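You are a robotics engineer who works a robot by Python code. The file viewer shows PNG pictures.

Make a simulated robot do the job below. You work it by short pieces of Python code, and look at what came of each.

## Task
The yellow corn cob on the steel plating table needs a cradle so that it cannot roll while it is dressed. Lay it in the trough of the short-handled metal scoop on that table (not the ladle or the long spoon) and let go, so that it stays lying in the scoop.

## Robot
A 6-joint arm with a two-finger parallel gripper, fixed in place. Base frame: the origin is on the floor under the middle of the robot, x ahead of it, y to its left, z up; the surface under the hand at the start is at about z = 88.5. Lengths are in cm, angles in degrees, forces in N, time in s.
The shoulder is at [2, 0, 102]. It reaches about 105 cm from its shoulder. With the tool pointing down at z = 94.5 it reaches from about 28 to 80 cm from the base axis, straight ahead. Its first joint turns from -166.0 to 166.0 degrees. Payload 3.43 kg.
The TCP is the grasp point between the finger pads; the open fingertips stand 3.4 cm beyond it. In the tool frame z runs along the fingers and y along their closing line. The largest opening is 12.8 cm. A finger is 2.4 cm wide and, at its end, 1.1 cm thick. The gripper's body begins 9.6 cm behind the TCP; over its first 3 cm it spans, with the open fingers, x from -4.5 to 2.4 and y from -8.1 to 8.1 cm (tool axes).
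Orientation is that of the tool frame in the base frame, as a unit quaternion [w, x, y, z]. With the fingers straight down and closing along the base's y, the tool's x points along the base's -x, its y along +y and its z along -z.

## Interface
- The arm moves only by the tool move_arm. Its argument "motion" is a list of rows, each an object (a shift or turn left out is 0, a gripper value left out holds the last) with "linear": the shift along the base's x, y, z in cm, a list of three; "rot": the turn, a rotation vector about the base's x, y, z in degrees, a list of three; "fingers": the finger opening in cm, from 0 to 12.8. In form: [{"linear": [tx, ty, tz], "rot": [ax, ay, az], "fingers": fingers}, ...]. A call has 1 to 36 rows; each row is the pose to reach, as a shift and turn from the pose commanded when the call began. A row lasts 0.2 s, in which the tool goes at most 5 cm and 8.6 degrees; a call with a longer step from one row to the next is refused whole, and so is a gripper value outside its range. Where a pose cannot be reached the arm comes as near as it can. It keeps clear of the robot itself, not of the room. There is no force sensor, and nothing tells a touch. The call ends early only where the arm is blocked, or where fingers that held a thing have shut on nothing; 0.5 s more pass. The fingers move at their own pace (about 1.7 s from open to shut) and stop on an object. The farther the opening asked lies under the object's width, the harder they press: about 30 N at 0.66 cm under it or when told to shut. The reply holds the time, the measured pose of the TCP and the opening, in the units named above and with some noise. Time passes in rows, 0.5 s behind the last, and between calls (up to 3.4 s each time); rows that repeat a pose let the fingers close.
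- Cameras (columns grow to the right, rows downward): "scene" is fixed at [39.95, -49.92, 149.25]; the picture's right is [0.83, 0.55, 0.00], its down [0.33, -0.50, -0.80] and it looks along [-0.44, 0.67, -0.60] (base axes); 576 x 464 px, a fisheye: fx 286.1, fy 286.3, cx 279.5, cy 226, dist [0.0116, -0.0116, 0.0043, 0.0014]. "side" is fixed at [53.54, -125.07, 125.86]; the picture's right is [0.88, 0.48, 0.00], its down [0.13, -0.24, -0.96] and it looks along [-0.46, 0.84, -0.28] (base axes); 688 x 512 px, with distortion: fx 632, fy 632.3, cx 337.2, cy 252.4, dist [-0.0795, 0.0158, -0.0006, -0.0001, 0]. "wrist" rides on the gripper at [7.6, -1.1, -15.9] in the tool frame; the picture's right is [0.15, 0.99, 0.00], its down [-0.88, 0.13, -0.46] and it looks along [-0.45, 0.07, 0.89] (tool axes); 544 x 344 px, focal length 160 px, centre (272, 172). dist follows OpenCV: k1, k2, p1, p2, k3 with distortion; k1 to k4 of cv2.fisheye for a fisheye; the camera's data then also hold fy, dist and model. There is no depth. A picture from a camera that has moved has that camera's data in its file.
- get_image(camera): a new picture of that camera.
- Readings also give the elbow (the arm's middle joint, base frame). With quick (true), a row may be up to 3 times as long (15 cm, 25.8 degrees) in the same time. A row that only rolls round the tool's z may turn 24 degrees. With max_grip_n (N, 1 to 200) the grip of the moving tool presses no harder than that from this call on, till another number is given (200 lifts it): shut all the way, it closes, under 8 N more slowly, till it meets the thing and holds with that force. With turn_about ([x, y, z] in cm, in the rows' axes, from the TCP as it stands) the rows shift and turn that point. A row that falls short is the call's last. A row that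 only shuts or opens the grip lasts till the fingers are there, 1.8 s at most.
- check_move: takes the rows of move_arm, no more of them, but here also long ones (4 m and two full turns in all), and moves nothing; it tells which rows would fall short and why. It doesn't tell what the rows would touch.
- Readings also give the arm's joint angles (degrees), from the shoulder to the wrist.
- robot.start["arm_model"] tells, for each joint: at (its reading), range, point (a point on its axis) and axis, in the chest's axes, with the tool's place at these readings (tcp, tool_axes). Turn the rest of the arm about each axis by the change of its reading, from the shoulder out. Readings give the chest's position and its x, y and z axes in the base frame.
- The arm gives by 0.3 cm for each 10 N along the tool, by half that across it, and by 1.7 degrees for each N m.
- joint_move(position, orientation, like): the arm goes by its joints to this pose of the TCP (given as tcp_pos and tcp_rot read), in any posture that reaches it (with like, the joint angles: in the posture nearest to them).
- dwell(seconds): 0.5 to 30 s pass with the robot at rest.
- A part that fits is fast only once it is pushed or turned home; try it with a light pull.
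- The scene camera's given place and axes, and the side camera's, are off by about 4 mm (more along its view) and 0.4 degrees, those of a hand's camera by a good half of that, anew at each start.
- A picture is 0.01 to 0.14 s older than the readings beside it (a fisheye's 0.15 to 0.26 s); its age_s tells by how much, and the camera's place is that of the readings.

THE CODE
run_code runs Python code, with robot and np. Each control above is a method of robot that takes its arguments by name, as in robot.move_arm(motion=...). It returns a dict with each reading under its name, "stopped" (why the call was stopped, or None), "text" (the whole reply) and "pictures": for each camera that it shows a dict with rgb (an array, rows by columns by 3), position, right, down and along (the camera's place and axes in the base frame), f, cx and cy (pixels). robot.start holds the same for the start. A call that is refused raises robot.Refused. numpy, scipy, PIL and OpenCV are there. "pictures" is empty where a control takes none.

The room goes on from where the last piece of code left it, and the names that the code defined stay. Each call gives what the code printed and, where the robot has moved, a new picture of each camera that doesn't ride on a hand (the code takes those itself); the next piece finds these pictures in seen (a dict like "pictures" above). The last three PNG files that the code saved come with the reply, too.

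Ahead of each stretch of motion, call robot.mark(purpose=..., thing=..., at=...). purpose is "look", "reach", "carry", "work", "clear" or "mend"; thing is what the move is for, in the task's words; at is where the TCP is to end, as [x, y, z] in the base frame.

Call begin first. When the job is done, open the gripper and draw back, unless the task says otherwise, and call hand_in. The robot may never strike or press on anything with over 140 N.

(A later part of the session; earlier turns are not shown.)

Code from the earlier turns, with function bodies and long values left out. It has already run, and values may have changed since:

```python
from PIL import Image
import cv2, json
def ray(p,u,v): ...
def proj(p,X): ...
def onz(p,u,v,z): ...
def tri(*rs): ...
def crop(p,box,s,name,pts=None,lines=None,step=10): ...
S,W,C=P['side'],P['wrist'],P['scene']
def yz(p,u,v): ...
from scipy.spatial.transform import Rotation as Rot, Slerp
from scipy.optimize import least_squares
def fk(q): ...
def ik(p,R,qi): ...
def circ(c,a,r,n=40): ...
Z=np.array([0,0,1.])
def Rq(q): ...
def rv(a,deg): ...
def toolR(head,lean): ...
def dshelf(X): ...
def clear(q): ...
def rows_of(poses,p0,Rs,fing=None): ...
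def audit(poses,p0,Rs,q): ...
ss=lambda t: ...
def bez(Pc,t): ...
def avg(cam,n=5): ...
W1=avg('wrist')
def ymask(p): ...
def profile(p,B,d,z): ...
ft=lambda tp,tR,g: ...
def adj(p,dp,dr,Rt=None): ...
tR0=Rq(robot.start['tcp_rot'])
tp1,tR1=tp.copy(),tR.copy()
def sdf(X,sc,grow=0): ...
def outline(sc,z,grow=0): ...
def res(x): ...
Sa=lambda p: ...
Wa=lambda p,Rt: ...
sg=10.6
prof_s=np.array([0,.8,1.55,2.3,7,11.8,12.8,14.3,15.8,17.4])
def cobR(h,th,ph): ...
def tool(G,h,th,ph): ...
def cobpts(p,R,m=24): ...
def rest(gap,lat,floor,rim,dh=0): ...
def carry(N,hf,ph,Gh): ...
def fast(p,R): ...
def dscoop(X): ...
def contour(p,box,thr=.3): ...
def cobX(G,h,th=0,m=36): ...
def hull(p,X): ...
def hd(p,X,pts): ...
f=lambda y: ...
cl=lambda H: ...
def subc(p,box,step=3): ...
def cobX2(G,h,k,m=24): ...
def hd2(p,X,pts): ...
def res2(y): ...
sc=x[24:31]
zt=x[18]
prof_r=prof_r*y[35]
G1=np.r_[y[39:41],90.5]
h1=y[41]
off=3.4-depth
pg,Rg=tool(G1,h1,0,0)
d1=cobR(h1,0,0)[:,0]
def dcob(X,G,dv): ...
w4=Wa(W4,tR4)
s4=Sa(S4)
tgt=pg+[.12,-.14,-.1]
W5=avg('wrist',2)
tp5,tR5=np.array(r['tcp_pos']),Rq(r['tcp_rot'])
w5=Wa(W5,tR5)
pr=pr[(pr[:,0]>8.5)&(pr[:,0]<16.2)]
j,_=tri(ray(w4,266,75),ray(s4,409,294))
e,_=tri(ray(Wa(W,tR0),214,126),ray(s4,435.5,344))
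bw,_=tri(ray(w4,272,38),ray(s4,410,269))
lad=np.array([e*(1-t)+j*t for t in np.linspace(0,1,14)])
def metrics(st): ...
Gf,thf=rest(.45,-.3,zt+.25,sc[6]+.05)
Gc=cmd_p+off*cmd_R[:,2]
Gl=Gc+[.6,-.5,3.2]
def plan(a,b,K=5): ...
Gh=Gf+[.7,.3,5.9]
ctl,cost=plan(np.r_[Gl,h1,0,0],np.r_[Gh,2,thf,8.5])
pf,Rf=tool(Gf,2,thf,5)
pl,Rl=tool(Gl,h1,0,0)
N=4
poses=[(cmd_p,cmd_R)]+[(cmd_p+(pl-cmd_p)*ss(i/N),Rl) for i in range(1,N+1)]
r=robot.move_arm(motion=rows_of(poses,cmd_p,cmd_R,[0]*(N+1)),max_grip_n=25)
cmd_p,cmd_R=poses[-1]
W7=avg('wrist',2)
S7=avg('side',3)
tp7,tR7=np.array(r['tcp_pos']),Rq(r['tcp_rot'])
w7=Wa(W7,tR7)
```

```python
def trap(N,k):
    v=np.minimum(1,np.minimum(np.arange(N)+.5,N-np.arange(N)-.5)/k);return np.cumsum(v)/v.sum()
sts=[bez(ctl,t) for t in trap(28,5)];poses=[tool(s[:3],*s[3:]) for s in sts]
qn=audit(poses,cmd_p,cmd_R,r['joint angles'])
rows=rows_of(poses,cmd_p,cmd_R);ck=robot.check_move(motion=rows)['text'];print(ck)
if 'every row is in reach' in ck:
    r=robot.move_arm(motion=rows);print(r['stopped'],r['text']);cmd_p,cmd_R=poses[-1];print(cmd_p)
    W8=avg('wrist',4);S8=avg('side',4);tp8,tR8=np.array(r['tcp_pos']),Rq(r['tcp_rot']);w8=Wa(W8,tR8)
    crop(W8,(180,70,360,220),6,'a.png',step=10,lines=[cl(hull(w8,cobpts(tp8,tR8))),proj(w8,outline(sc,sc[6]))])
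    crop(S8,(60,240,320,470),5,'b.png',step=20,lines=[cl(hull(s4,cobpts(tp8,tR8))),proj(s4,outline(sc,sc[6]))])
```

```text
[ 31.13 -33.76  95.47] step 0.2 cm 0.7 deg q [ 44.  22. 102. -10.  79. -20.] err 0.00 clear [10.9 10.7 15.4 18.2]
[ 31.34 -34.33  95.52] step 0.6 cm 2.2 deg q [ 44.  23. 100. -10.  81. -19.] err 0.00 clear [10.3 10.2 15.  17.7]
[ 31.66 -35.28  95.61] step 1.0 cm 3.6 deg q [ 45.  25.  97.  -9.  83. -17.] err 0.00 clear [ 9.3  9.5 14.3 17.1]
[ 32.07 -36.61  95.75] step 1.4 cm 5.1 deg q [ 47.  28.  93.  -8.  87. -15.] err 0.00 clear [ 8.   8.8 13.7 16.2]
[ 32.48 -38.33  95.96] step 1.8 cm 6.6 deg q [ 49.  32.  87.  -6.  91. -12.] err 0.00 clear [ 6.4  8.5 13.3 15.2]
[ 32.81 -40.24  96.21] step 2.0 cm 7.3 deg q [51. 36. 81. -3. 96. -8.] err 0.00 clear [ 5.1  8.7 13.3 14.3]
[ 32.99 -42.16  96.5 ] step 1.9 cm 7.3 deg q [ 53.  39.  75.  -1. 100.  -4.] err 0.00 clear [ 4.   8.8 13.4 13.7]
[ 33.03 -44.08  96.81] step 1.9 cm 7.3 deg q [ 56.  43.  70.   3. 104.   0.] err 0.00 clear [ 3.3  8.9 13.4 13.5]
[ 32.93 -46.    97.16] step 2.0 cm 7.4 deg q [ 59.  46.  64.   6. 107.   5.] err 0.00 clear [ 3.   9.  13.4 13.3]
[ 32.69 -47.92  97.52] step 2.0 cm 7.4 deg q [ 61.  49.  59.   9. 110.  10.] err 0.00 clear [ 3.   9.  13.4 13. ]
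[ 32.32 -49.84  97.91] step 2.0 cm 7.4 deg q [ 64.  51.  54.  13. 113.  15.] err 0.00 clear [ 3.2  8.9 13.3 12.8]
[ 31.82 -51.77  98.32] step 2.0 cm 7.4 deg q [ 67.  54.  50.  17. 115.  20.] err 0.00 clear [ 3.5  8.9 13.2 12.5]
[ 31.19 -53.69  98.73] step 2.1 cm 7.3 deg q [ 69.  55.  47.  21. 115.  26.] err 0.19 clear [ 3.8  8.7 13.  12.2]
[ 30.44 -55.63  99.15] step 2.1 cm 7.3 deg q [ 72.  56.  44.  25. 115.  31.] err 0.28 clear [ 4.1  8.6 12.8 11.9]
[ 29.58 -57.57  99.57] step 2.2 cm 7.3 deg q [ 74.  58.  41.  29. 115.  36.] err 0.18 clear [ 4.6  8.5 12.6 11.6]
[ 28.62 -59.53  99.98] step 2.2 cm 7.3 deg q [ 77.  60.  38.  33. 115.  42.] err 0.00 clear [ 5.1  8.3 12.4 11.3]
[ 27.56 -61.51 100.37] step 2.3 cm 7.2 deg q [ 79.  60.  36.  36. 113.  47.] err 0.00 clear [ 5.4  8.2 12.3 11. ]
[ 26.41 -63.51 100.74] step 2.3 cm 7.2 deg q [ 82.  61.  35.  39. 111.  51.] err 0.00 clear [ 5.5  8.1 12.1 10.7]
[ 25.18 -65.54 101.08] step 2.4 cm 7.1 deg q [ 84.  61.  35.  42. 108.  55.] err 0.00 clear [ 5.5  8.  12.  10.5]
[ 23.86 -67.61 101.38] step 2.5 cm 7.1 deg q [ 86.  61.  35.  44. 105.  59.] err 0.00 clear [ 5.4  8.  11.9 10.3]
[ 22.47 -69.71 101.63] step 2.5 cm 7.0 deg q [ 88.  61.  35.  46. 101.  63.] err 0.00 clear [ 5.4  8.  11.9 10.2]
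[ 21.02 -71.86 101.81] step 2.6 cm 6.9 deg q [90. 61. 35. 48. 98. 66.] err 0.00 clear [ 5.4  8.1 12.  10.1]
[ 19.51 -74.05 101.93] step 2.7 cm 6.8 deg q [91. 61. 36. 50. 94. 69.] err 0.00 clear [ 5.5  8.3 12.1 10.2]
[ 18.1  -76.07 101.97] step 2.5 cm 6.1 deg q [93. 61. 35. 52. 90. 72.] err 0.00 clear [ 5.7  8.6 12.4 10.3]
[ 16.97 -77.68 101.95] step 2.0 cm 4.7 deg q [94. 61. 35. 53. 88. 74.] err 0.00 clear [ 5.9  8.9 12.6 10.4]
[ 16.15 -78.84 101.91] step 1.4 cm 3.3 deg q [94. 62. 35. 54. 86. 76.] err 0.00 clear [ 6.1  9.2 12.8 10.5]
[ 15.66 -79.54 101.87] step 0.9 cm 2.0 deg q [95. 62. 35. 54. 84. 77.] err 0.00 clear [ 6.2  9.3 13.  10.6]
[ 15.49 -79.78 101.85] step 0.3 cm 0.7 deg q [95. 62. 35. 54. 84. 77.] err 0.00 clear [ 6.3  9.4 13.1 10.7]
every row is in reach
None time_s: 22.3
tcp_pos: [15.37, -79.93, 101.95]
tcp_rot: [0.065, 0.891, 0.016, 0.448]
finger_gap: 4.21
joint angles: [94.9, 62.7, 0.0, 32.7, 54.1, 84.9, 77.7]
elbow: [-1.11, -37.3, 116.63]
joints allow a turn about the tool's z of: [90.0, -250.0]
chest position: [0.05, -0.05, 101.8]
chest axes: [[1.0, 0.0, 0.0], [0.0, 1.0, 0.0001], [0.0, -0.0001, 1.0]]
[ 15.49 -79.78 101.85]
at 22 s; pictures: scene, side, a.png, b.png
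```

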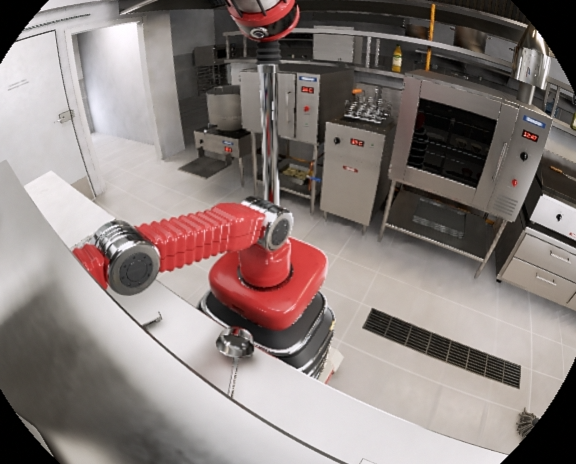

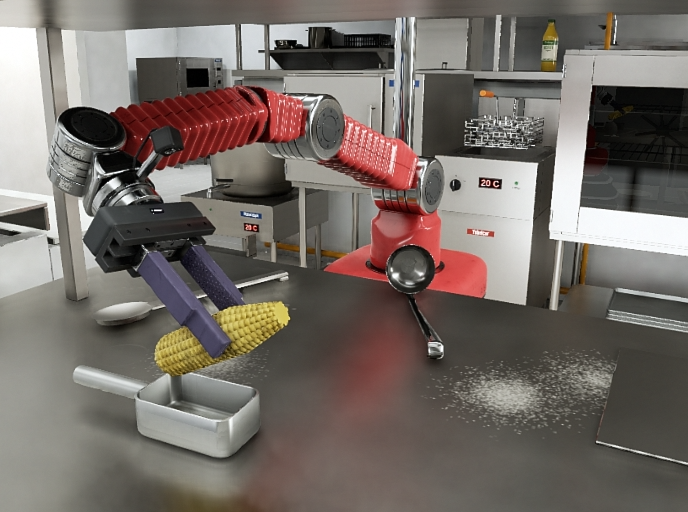

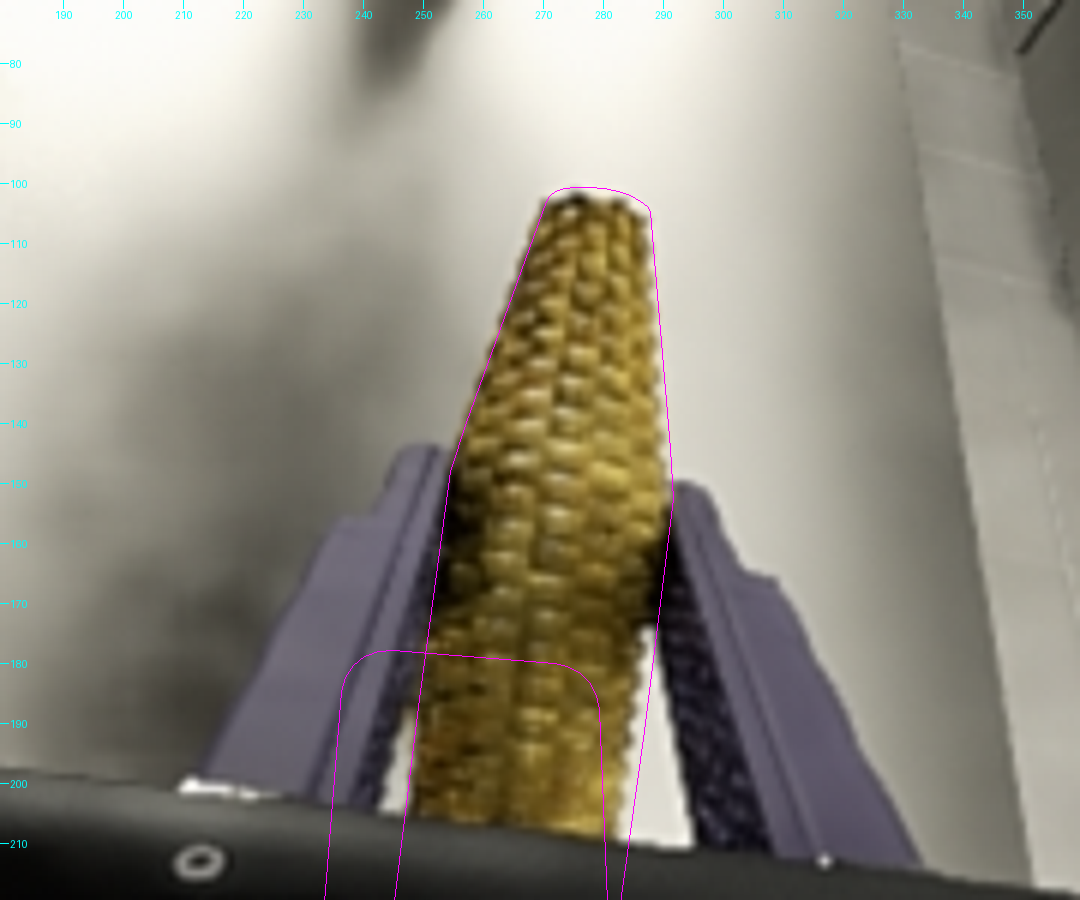

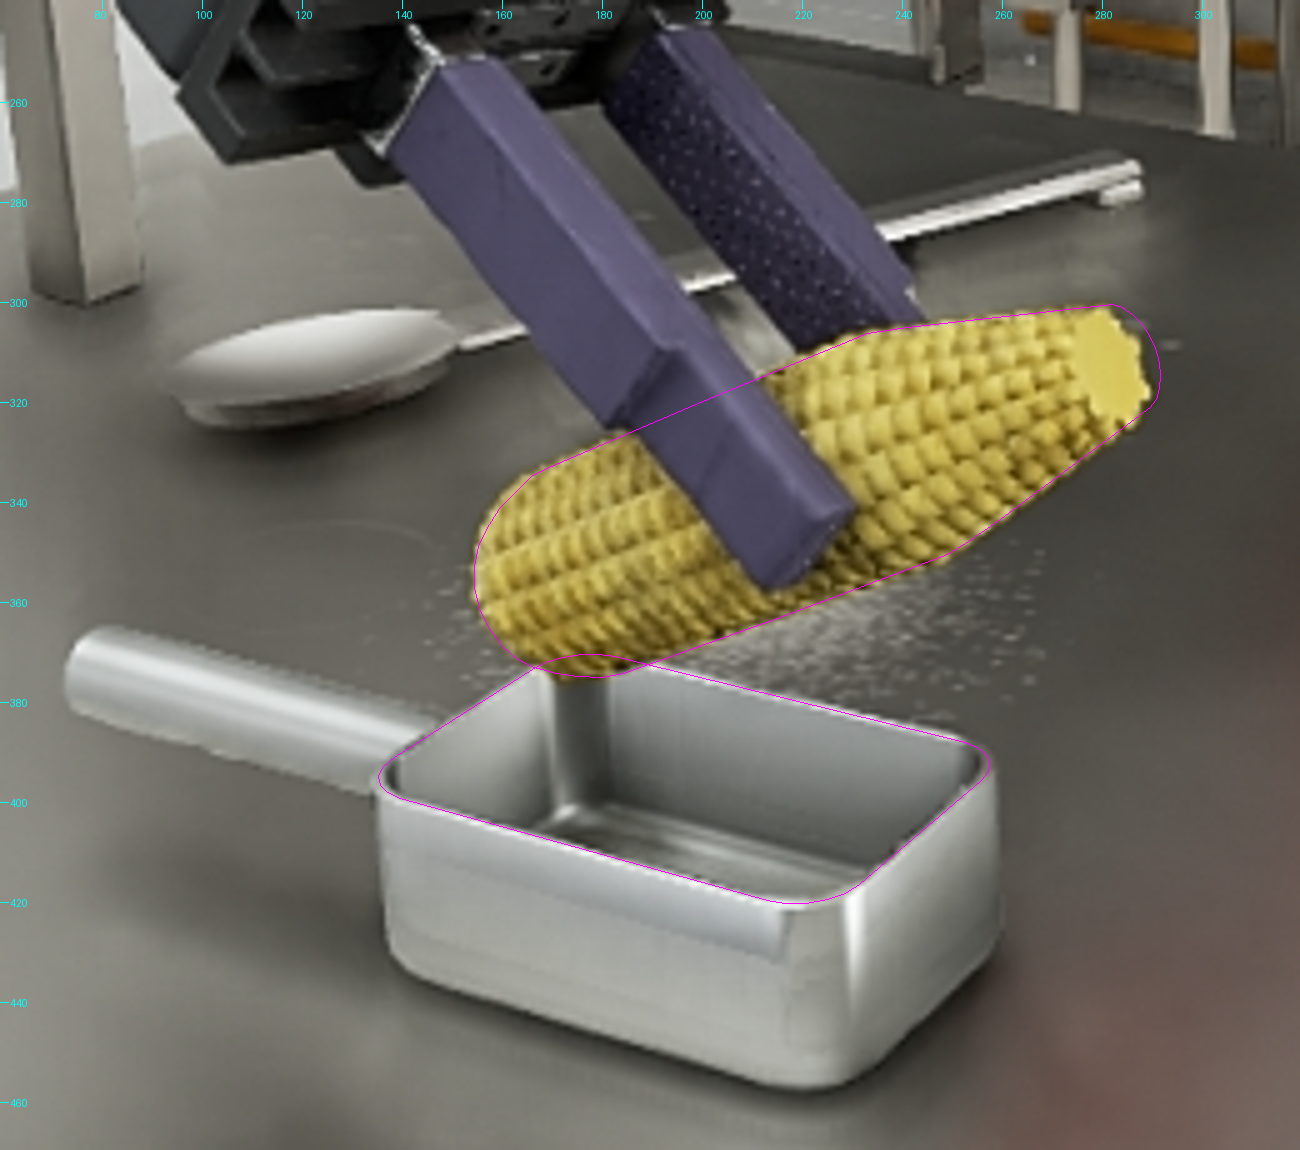

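```python
from scipy.optimize import brentq
def rest(gap,lat,floor,rim,rc=2.28):
    def g(th):
        t=np.radians(th);bz=floor-(prof_s*np.sin(t)-prof_r*np.cos(t)).min();bx=-(sc[3]-.12)+gap-(prof_s*np.cos(t)-prof_r*np.sin(t)).min()
        return (sc[3]-.12-bx)*np.sin(t)-(rim-bz)*np.cos(t)-rc,bx+sg*np.cos(t),bz+sg*np.sin(t)
    th=brentq(lambda t:g(t)[0],5,50);_,gx,gz=g(th)
    return rv(Z,sc[2])@[gx,lat,0]+[sc[0],sc[1],gz],th
Gf,thf=rest(.4,-.3,zt+.25,sc[6]+.05);print(Gf,thf)
loc=lambda X:(np.array(X)-[sc[0],sc[1],0])@rv(Z,sc[2])
for ph in (4,5,6):
    pf,Rf=tool(Gf,2,thf,ph);q,e_=ik(pf,Rf,qn);print(ph,np.round(q),round(e_,2),fast(pf,Rf))
pf,Rf=tool(Gf,2,thf,5)
print(loc(ft(pf,Rf,4.3)))
X=loc(cobpts(pf,Rf).reshape(-1,3));Xi=X[X[:,2]<92.7];print(Xi.min(0),Xi.max(0))
print('body',loc([pf+Rf@[a,b,c] for a,b,c in[(-4.5,0,-9.6),(-2.4,8.1,-9.6),(-5,0,-13)]]))
print('handle end',tri(ray(Wa(W1,tR1),31,240),ray(Sa(S),78,373)))
crop(S8,(60,280,320,470),5,'b.png',step=20,lines=[cl(hull(s4,cobpts(pf,Rf))),proj(s4,outline(sc,sc[6])),proj(s4,outline(sc,zt+.25,-.12))],pts=proj(s4,ft(tp8,tR8,4.21)))
```

```text
[ 16.45 -80.3   94.63] 27.551239592490774
4 [95. 73.  0. 21. 53. 90. 81.] 0.0 (np.float64(13.234550397946418), np.float64(80.1378708750556))
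5 [95. 70.  0. 26. 53. 87. 78.] 0.0 (np.float64(11.586202269045813), np.float64(79.7105320409264))
6 [95. 68.  0. 31. 53. 85. 76.] 0.0 (np.float64(10.440463928679144), np.float64(79.2826705364238))
[[ 5.01  1.67 92.7 ]
 [ 5.1   2.77 92.61]
 [ 6.48  1.7  94.6 ]
 [ 6.57  2.8  94.52]
 [ 4.67 -2.6  93.03]
 [ 4.58 -3.69 93.12]
 [ 6.13 -2.57 94.93]
 [ 6.05 -3.66 95.02]]
[-5.37 -2.45 88.54] [ 2.39  2.27 92.63]
body [[ -7.42   0.93  98.12]
 [ -6.79  -7.09 100.41]
 [-10.41   1.3   99.78]]
handle end (array([ -5.37, -81.63,  91.31]), [0.12, 0.12])
at 22 s; pictures: b.png
```

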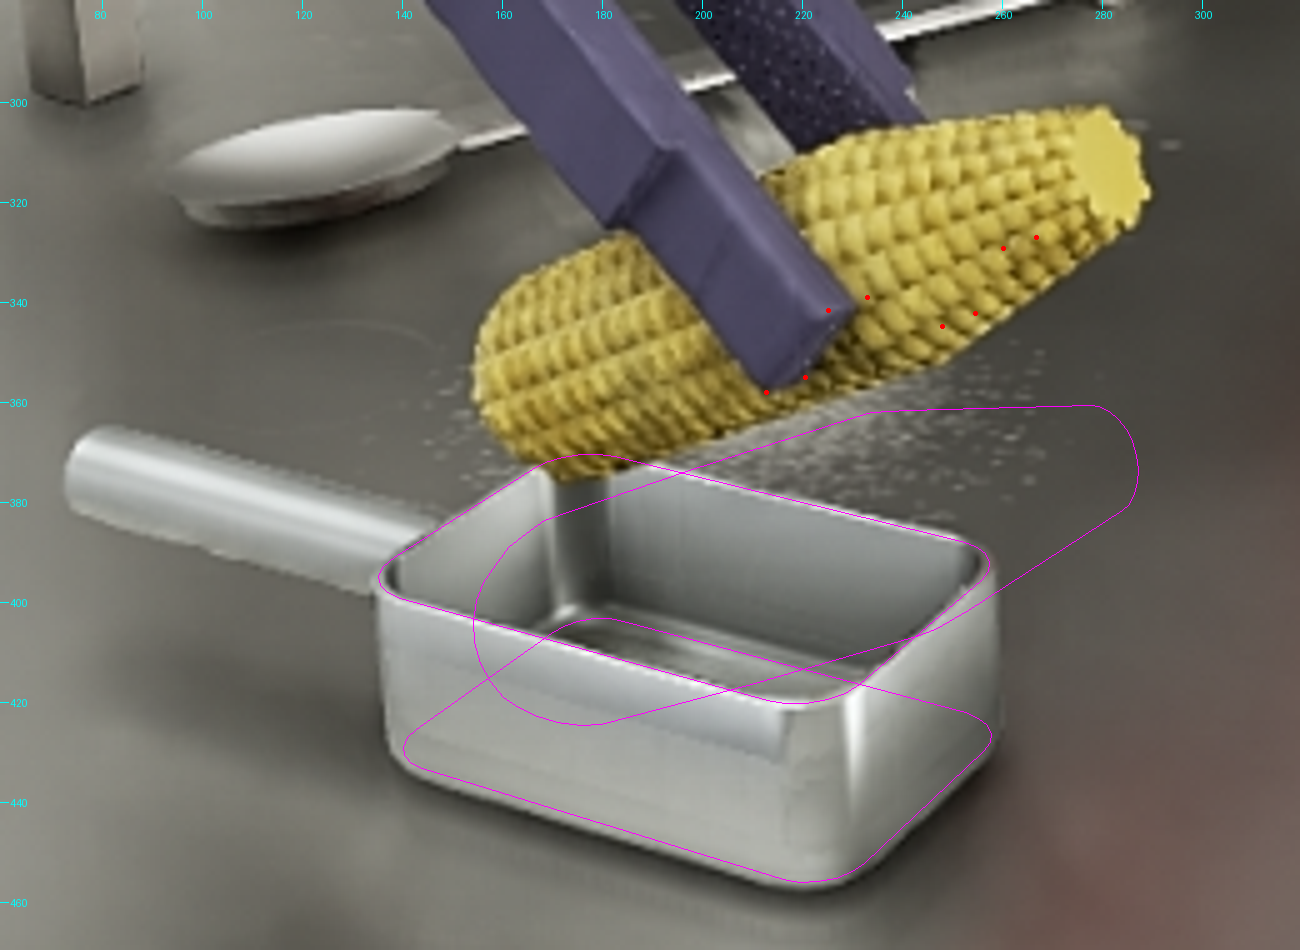

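```python
a=ctl[-1];b=np.r_[Gf+[.15,.15,0],2,thf,4.5];N=9
poses=[]
for i in range(1,N+1):
    t=1-(1-ss(i/N))**1.3;s=a+(b-a)*t;s[0]=a[0]+(b[0]-a[0])*t**2;poses.append(tool(s[:3],*s[3:]))
rows=rows_of(poses,cmd_p,cmd_R);ck=robot.check_move(motion=rows)['text'];print(ck)
if 'every row is in reach' in ck:
    r=robot.move_arm(motion=rows);print(r['stopped'],r['text']);cmd_p,cmd_R=poses[-1];print(cmd_p,pf)
    W9=avg('wrist',4);S9=avg('side',4);tp9,tR9=np.array(r['tcp_pos']),Rq(r['tcp_rot']);w9=Wa(W9,tR9)
    print(np.degrees(Rot.from_matrix(tR9@cmd_R.T).as_rotvec()))
    crop(W9,(180,70,360,220),6,'a.png',step=10,lines=[cl(hull(w9,cobpts(tp9,tR9))),proj(w9,outline(sc,sc[6]))])
    crop(S9,(60,280,320,470),5,'b.png',step=20,lines=[cl(hull(s4,cobpts(tp9,tR9))),proj(s4,outline(sc,sc[6]))])
```

```text
every row is in reach
None time_s: 24.7
tcp_pos: [14.93, -80.14, 96.12]
tcp_rot: [0.032, 0.895, 0.013, 0.444]
finger_gap: 4.21
joint angles: [95.1, 70.7, 0.0, 24.9, 52.9, 88.0, 79.5]
elbow: [-1.28, -38.69, 111.48]
joints allow a turn about the tool's z of: [90.0, -260.0]
chest position: [0.05, -0.06, 101.8]
chest axes: [[1.0, 0.0, 0.0], [0.0, 1.0, 0.0002], [0.0, -0.0002, 1.0]]
[ 14.97 -80.06  95.87] [ 14.82 -80.19  95.87]
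[ 0.04 -0.16 -0.2 ]
at 25 s; pictures: scene, side, a.png, b.png
```

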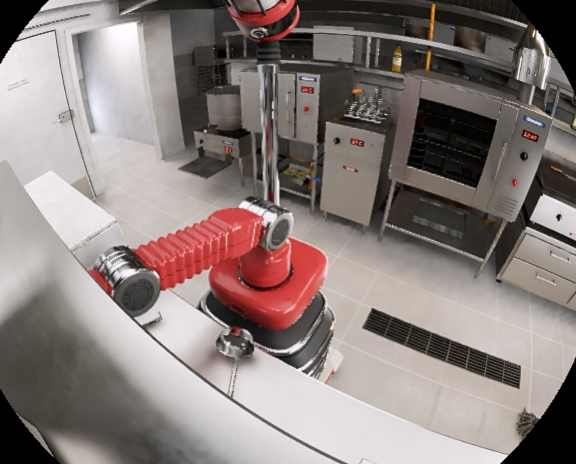

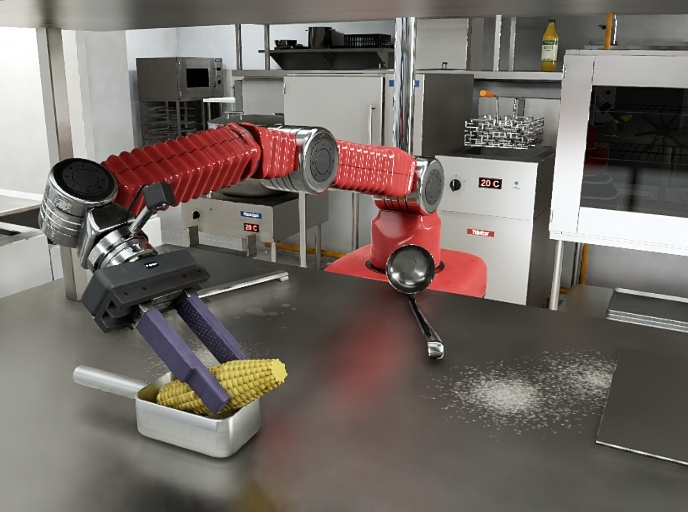

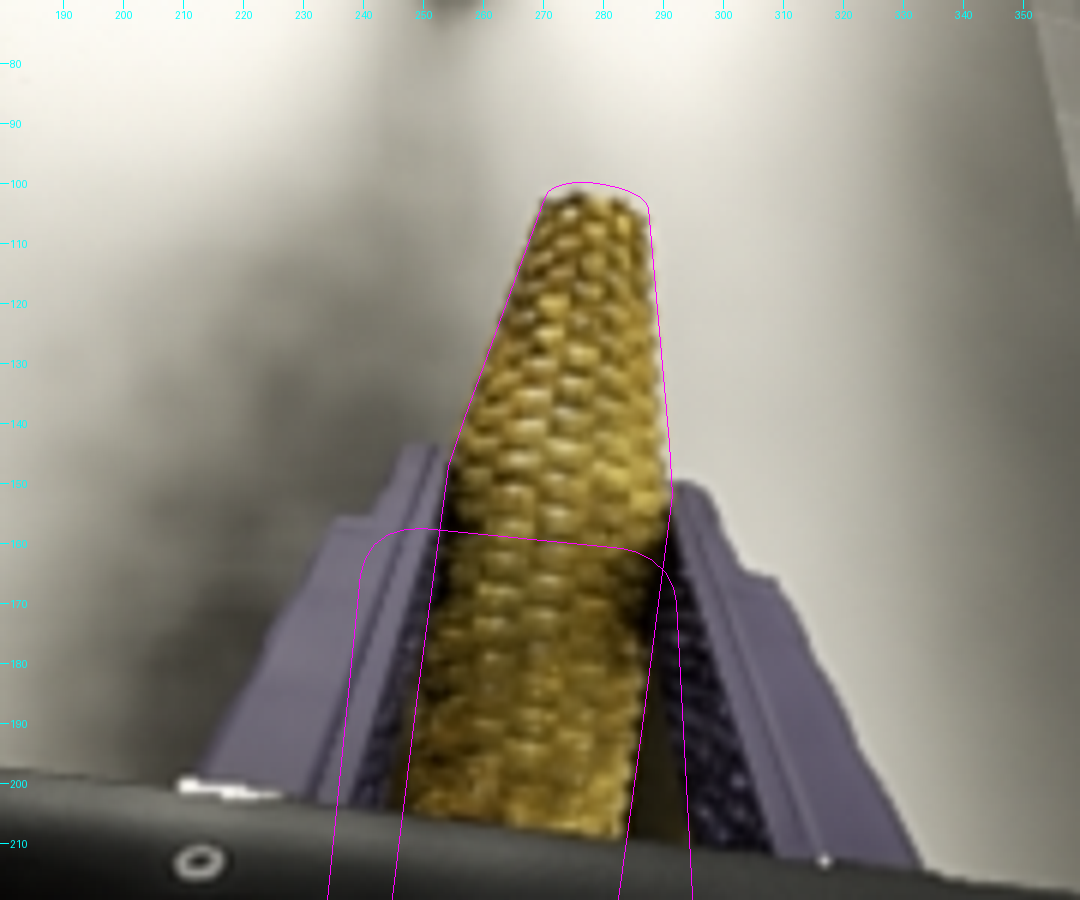

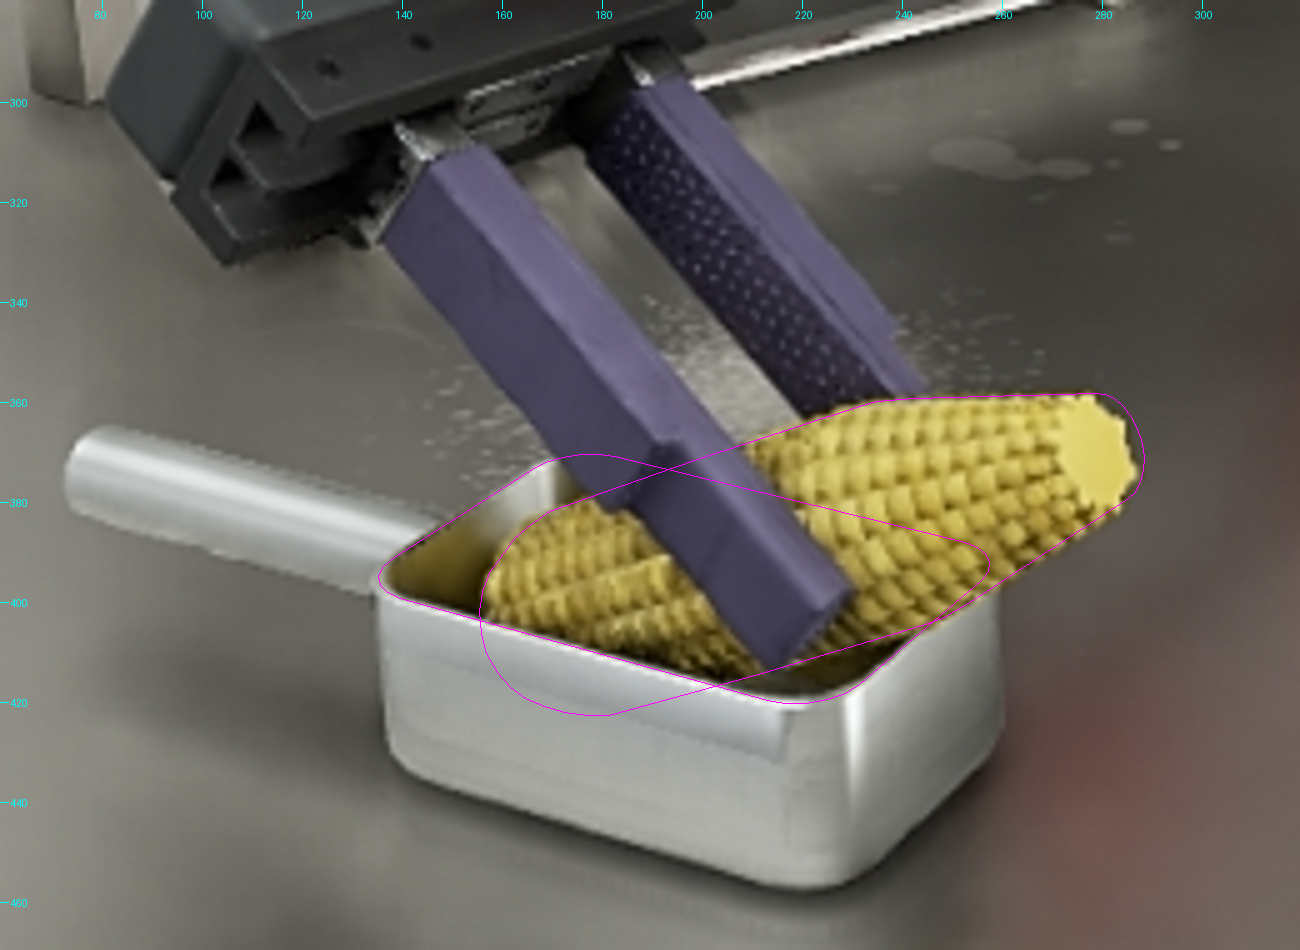

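```python
def shift(A,Bm,box):
    g=lambda p:cv2.cvtColor(p['rgb'][box[1]:box[3],box[0]:box[2]],cv2.COLOR_RGB2GRAY).astype(np.float32)
    M=np.eye(2,3,dtype=np.float32);cc,M=cv2.findTransformECC(g(A),g(Bm),M,cv2.MOTION_TRANSLATION,(3,100,1e-5),None,1);return np.round(M[:,2],2),round(cc,3)
boxes={'handle end':(66,358,92,390),'back bottom':(130,418,156,445),'front bottom':(205,440,240,464),'front rim':(212,417,234,430),'right bottom':(246,418,268,445),'ladle end':(422,335,450,362),'board':(588,428,615,452)}
for k,bx in boxes.items(): print(k,shift(S7,S9,bx),shift(S7,S8,bx))
im=np.concatenate([p['rgb'][355:470,120:300] for p in(S8,S9)],0);Image.fromarray(im).resize((900,1150),Image.BICUBIC).save('a.png')
```

```text
handle end (array([ 0.02, -0.01], dtype=float32), 0.998) (array([ 0.03, -0.  ], dtype=float32), 1.0)
back bottom (array([-0., -0.], dtype=float32), 1.0) (array([ 0.01, -0.  ], dtype=float32), 1.0)
front bottom (array([ 0.07, -0.01], dtype=float32), 1.0) (array([ 0.02, -0.  ], dtype=float32), 1.0)
front rim (array([0.01, 0.77], dtype=float32), 0.715) (array([-0.01,  0.14], dtype=float32), 0.93)
right bottom (array([ 0.98, -0.86], dtype=float32), 0.971) (array([ 0.99, -0.89], dtype=float32), 0.992)
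ladle end (array([0.05, 0.02], dtype=float32), 0.981) (array([ 0.07, -0.04], dtype=float32), 0.974)
board (array([0.03, 0.01], dtype=float32), 0.997) (array([0.04, 0.01], dtype=float32), 0.996)
at 25 s; pictures: a.png
```

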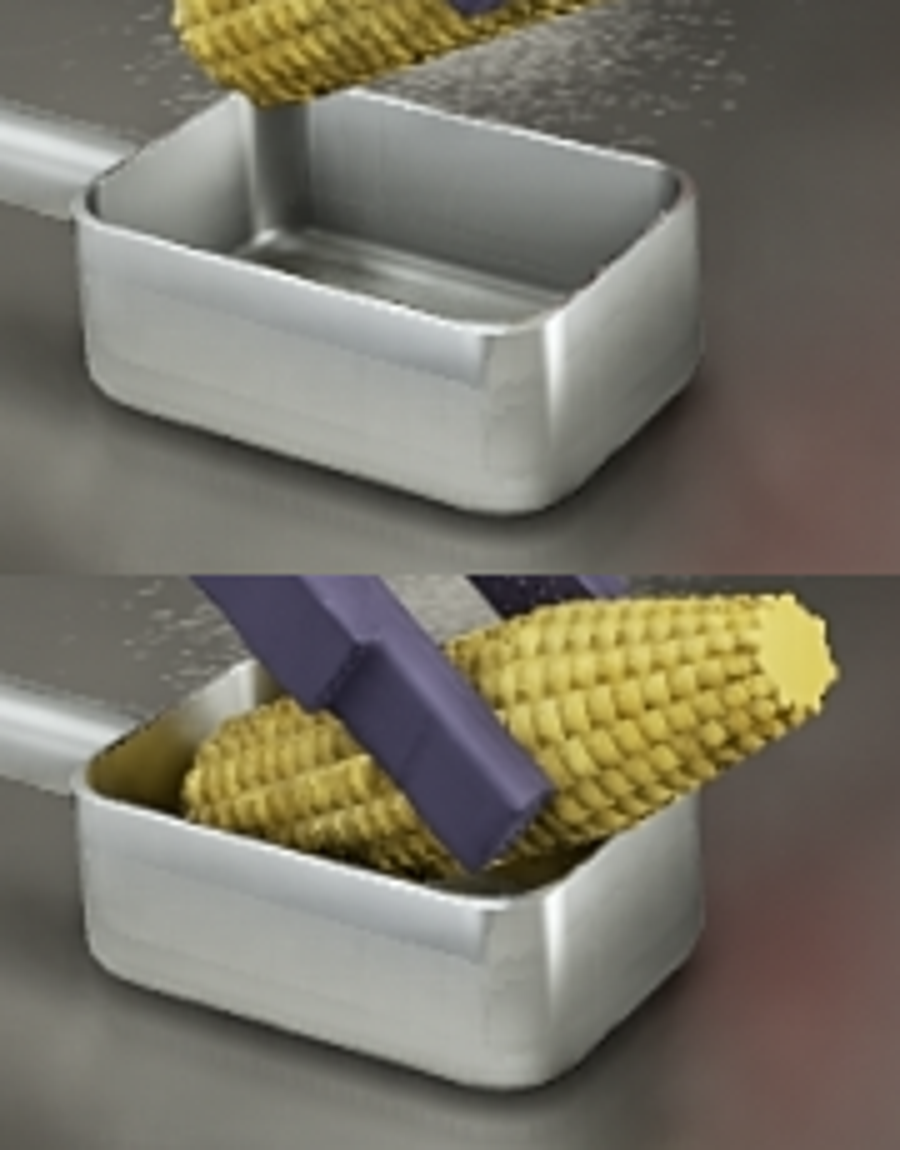

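```python
end=cmd_p+[-7,7,9]
robot.mark(purpose='clear',thing='yellow corn cob',at=[float(v) for v in end])
r=robot.move_arm(motion=[{'fingers':5.6}]);print(r['stopped'],r['text'])
W10=avg('wrist',3);S10=avg('side',3);tp10,tR10=np.array(r['tcp_pos']),Rq(r['tcp_rot']);w10=Wa(W10,tR10)
crop(W10,(180,70,360,220),6,'a.png',step=10,lines=[cl(hull(w10,cobpts(tp9,tR9)))])
crop(S10,(60,280,320,470),5,'b.png',step=20,lines=[cl(hull(s4,cobpts(tp9,tR9)))])
for k in ('handle end','back bottom','front bottom'): print(k,shift(S7,S10,boxes[k]))
for e2 in ([-7,7,9],[-8,4,9],[-9,3,9],[-10,3.5,8]): print(e2,fast(cmd_p+e2,cmd_R))
```

```text
None time_s: 26.0
tcp_pos: [14.96, -80.09, 96.17]
tcp_rot: [0.032, 0.895, 0.015, 0.444]
finger_gap: 5.61
joint angles: [95.0, 71.1, 0.0, 24.1, 52.8, 88.5, 79.7]
elbow: [-1.4, -38.41, 110.96]
joints allow a turn about the tool's z of: [90.0, -260.0]
chest position: [0.05, -0.05, 101.8]
chest axes: [[1.0, 0.0, 0.0], [0.0, 1.0, 0.0001], [0.0, -0.0001, 1.0]]
handle end (array([-0.03,  0.02], dtype=float32), 0.996)
back bottom (array([ 0.09, -0.02], dtype=float32), 0.996)
front bottom (array([ 0.57, -0.24], dtype=float32), 0.959)
[-7, 7, 9] (np.float64(0.8763973647546717), np.float64(75.48972592165477))
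[-8, 4, 9] (np.float64(4.048188084200006), np.float64(78.53860054545214))
[-9, 3, 9] (np.float64(5.9252589249650045), np.float64(79.68825460854129))
[-10, 3.5, 8] (np.float64(5.825944476431956), np.float64(79.19813385161159))
at 26 s; pictures: scene, side, a.png, b.png
```

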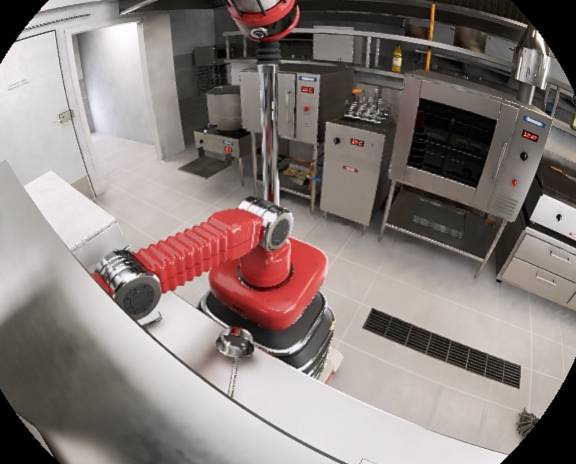

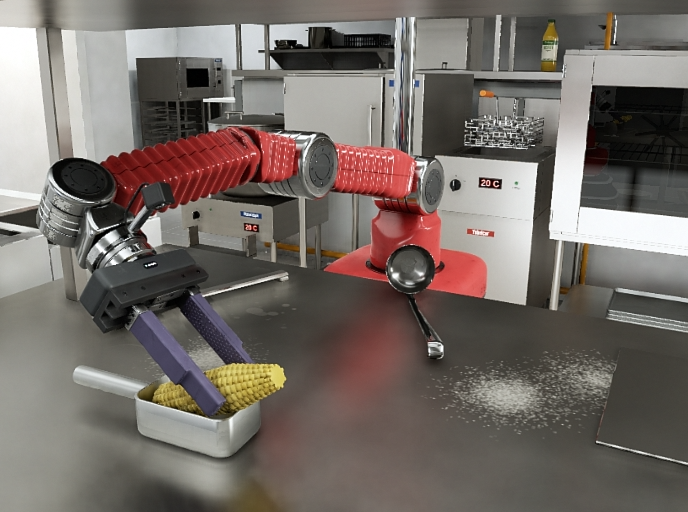

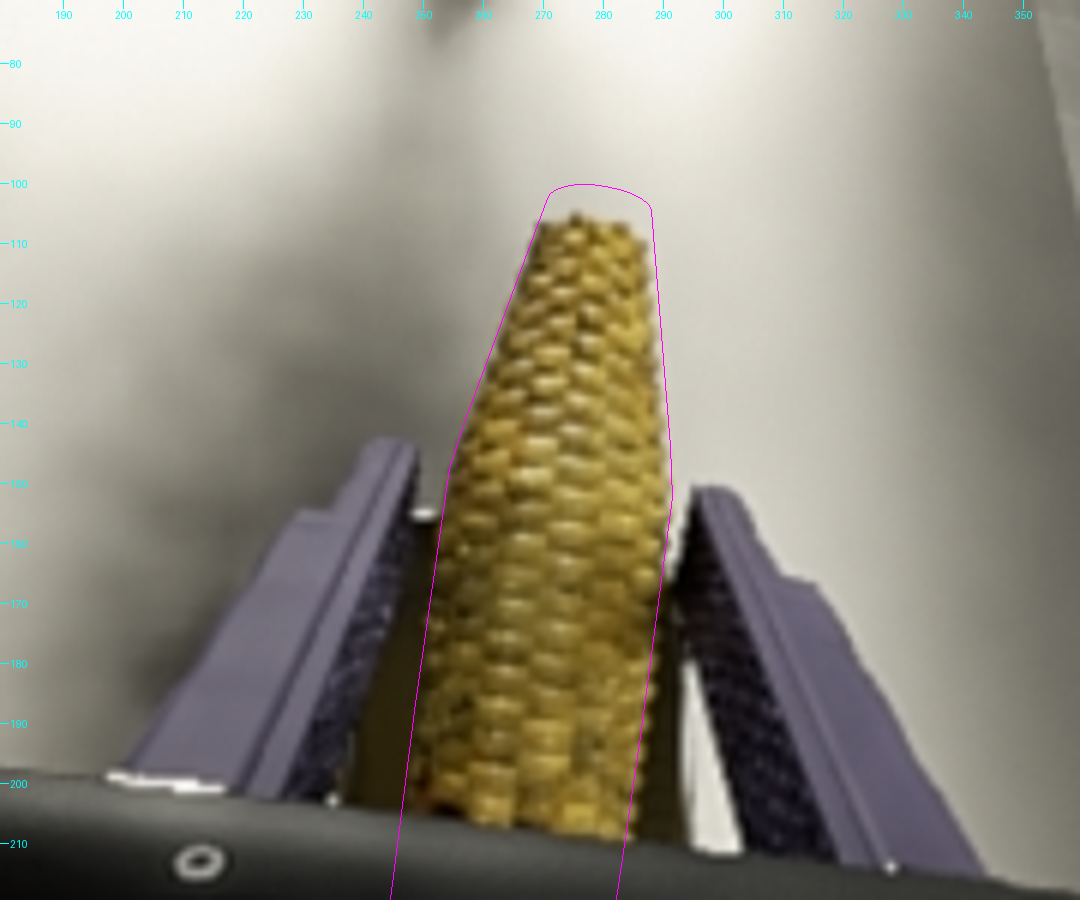

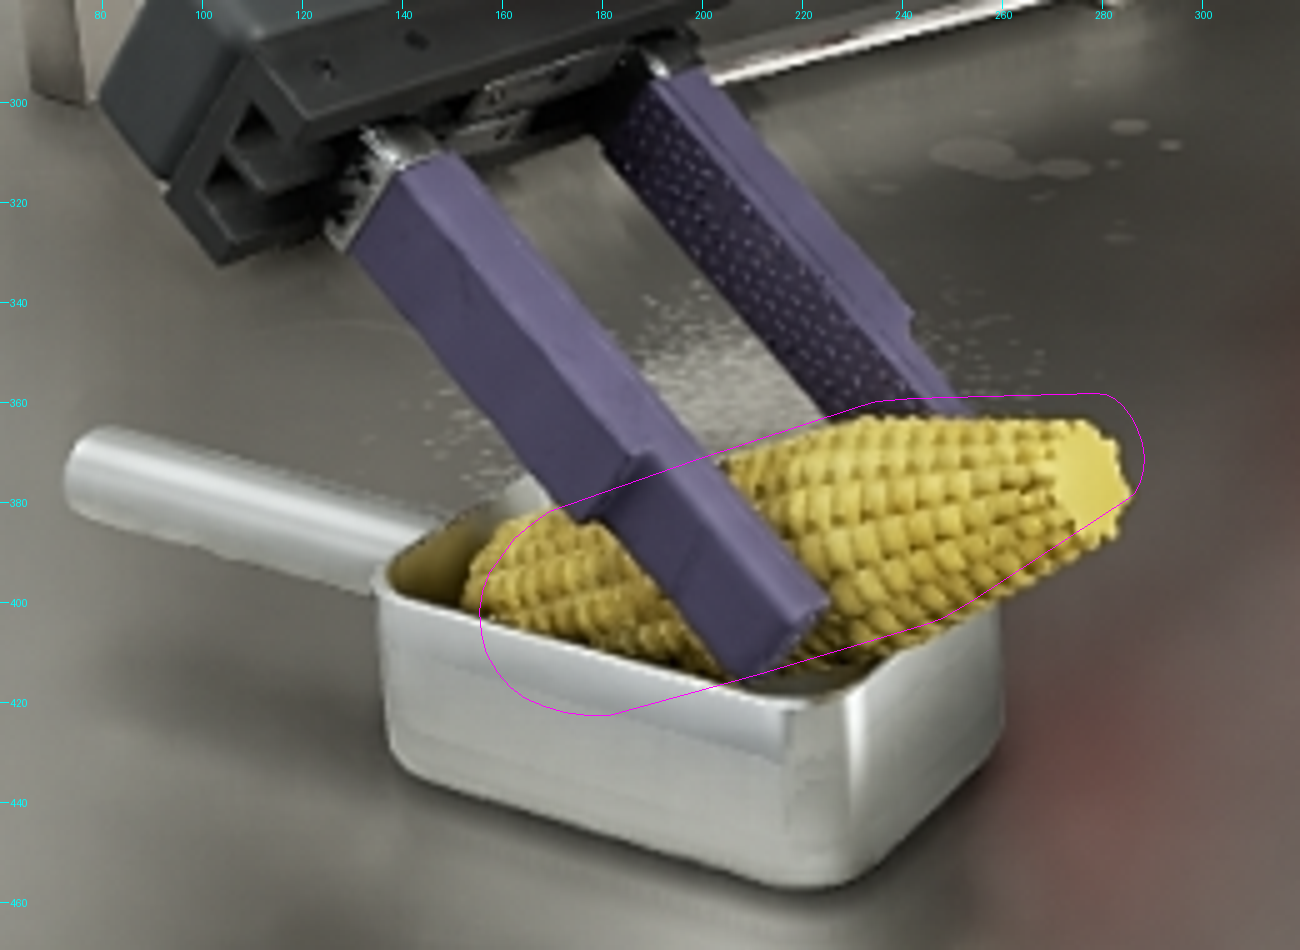

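```python
end=cmd_p+[-13,5.6,10];N=10
poses=[(bez([cmd_p,cmd_p+[-3,1.3,6.5],end],ss(i/N)),cmd_R) for i in range(1,N+1)]
F=np.array([fast(*p) for p in poses]);print(F.T)
fing=[5.6]+[12.8]*(N-1)
rows=rows_of(poses,cmd_p,cmd_R,fing);ck=robot.check_move(motion=rows)['text'];print(ck)
if 'every row is in reach' in ck and F[:,0].min()>2.8:
    robot.mark(purpose='clear',thing='yellow corn cob',at=[float(v) for v in end])
    r=robot.move_arm(motion=rows);print(r['stopped'],r['text']);cmd_p,cmd_R=poses[-1]
    W11=avg('wrist',3);S11=avg('side',3)
    crop(W11,(180,50,360,210),6,'a.png',step=20)
    crop(S11,(60,280,320,470),5,'b.png',step=20)
```

```text
[[11.49 10.79  9.74  8.44  7.06  5.77  4.7   3.92  3.44  3.29]
 [79.75 79.69 79.58 79.41 79.18 78.93 78.7  78.52 78.42 78.38]]
every row is in reach
None time_s: 28.3
tcp_pos: [1.78, -74.49, 106.03]
tcp_rot: [0.031, 0.895, 0.015, 0.445]
finger_gap: 12.77
joint angles: [105.4, 57.5, 0.0, 36.5, 51.9, 97.3, 74.4]
elbow: [-7.22, -34.56, 119.76]
joints allow a turn about the tool's z of: [90.0, -240.0]
chest position: [0.04, -0.05, 101.8]
chest axes: [[1.0, 0.0, 0.0001], [0.0, 1.0, 0.0001], [-0.0001, -0.0001, 1.0]]
at 28 s; pictures: scene, side, a.png, b.png
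```

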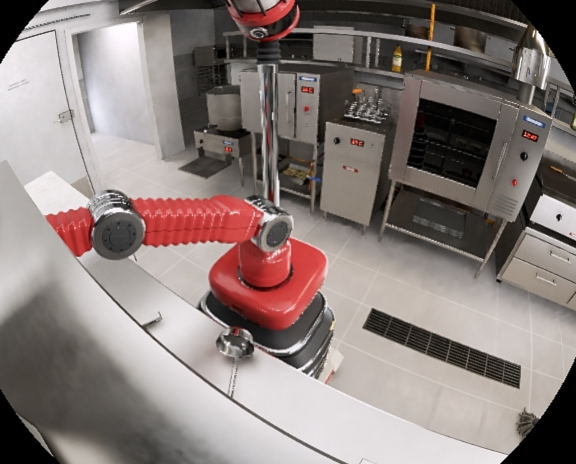

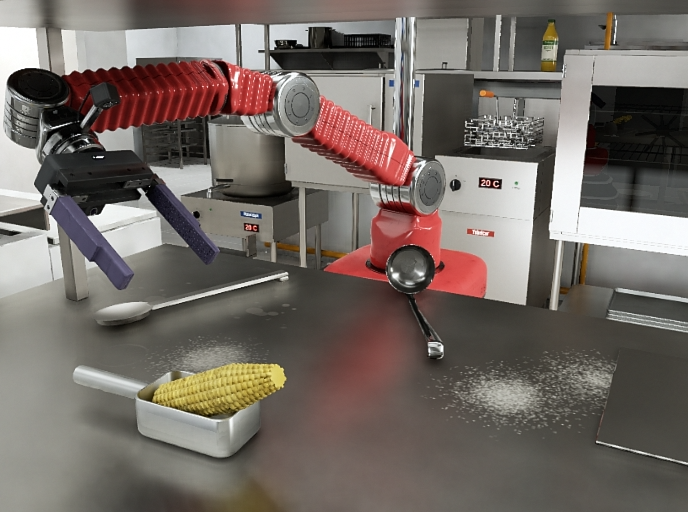

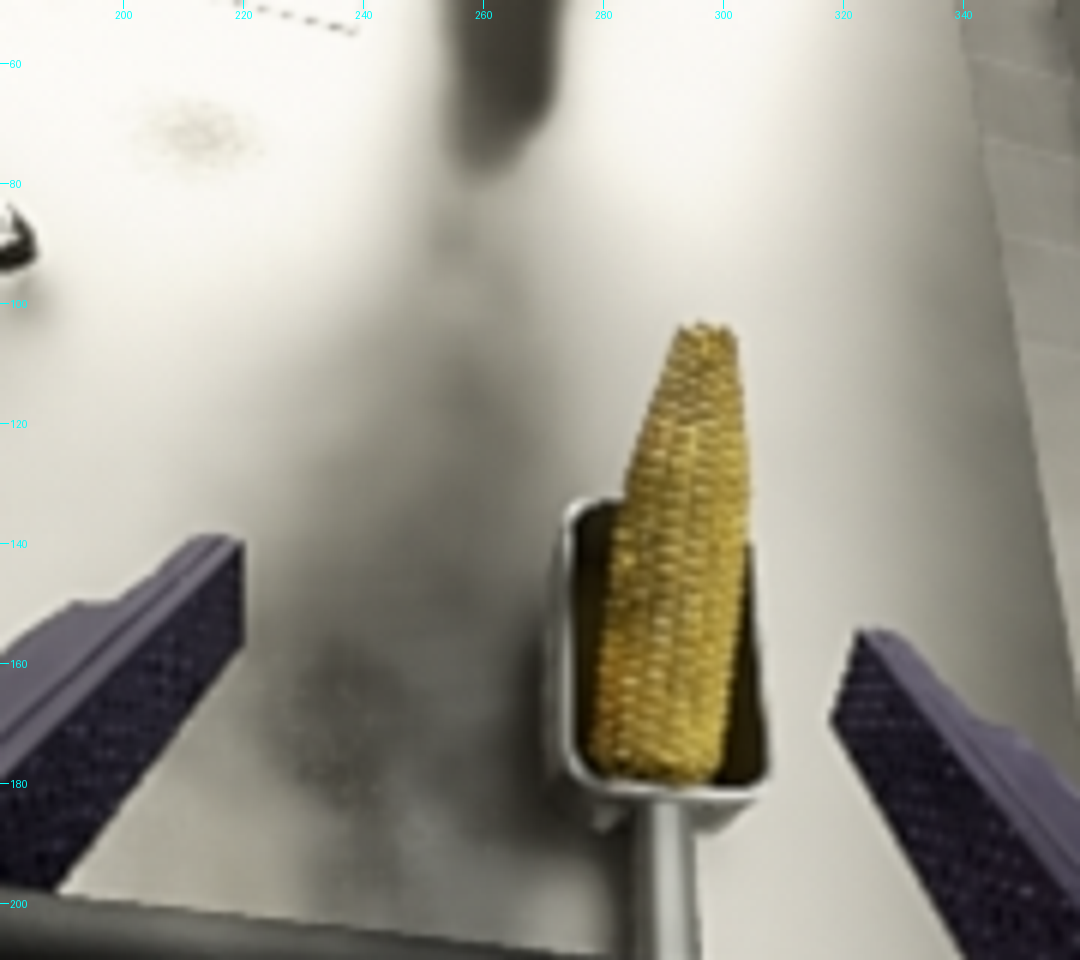

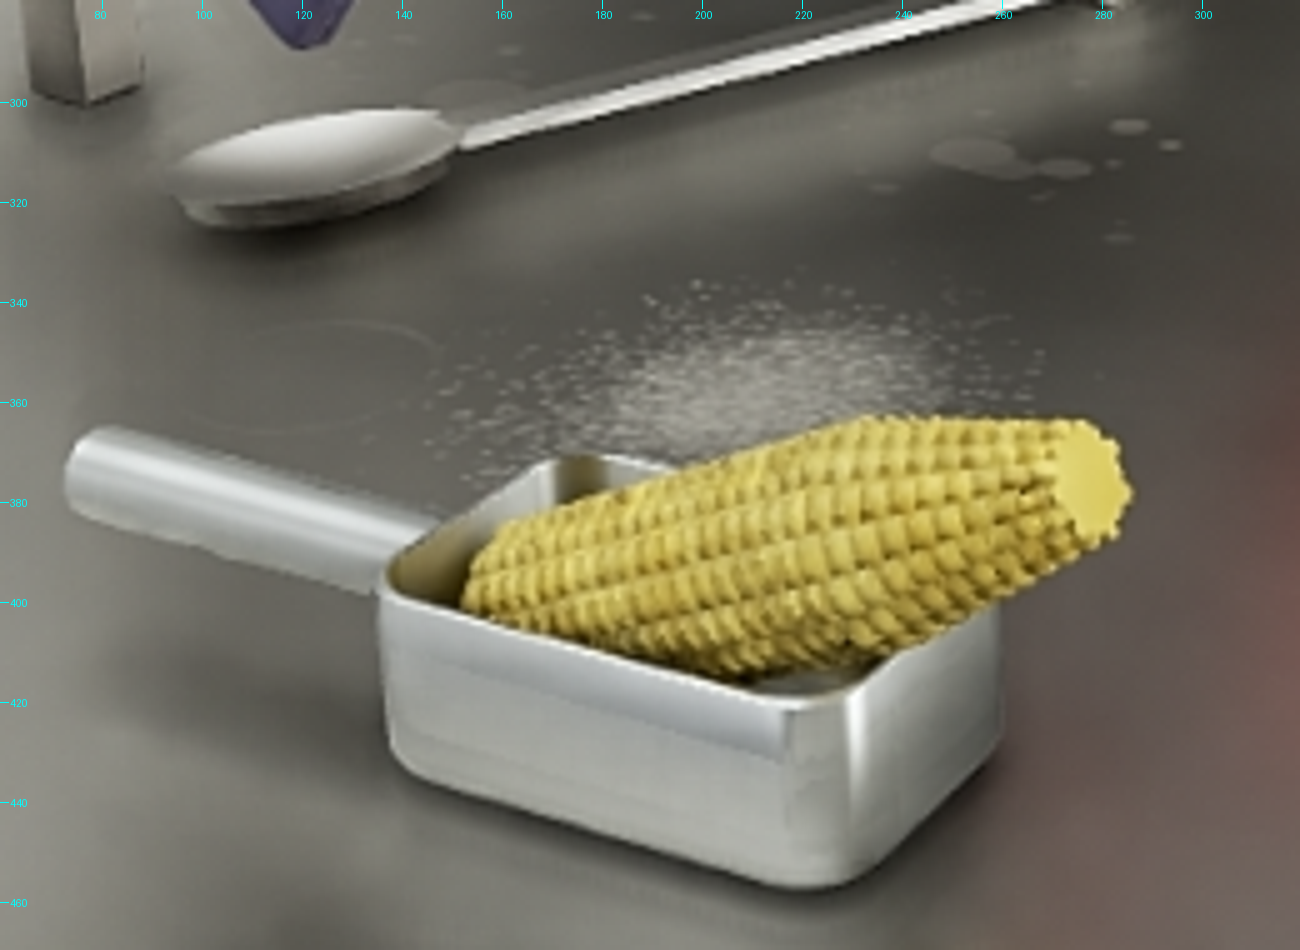

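```python
S12=avg('side',3)
print('cob since release',shift(S10,S12,(232,368,280,398)),'since retreat',shift(S11,S12,(170,368,280,405)))
for k,bx in {**{k:boxes[k] for k in('handle end','front bottom','ladle end','board')},'spoon':(90,296,160,330),'ladle bowl':(384,240,438,298)}.items(): print(k,shift(S,S12,bx))
```

```text
cob since release (array([ 0.11, -0.02], dtype=float32), 0.982) since retreat (array([0., 0.], dtype=float32), 1.0)
handle end (array([0.03, 0.05], dtype=float32), 0.997)
front bottom (array([ 0.51, -0.04], dtype=float32), 0.995)
ladle end (array([0.04, 0.03], dtype=float32), 0.989)
board (array([0.06, 0.01], dtype=float32), 0.994)
spoon (array([-0.13,  0.01], dtype=float32), 0.997)
ladle bowl (array([0., 0.], dtype=float32), 0.936)
at 28 s; pictures: none, as the robot has not moved
```

Request:
hand_in()

```text
Handed in.
```

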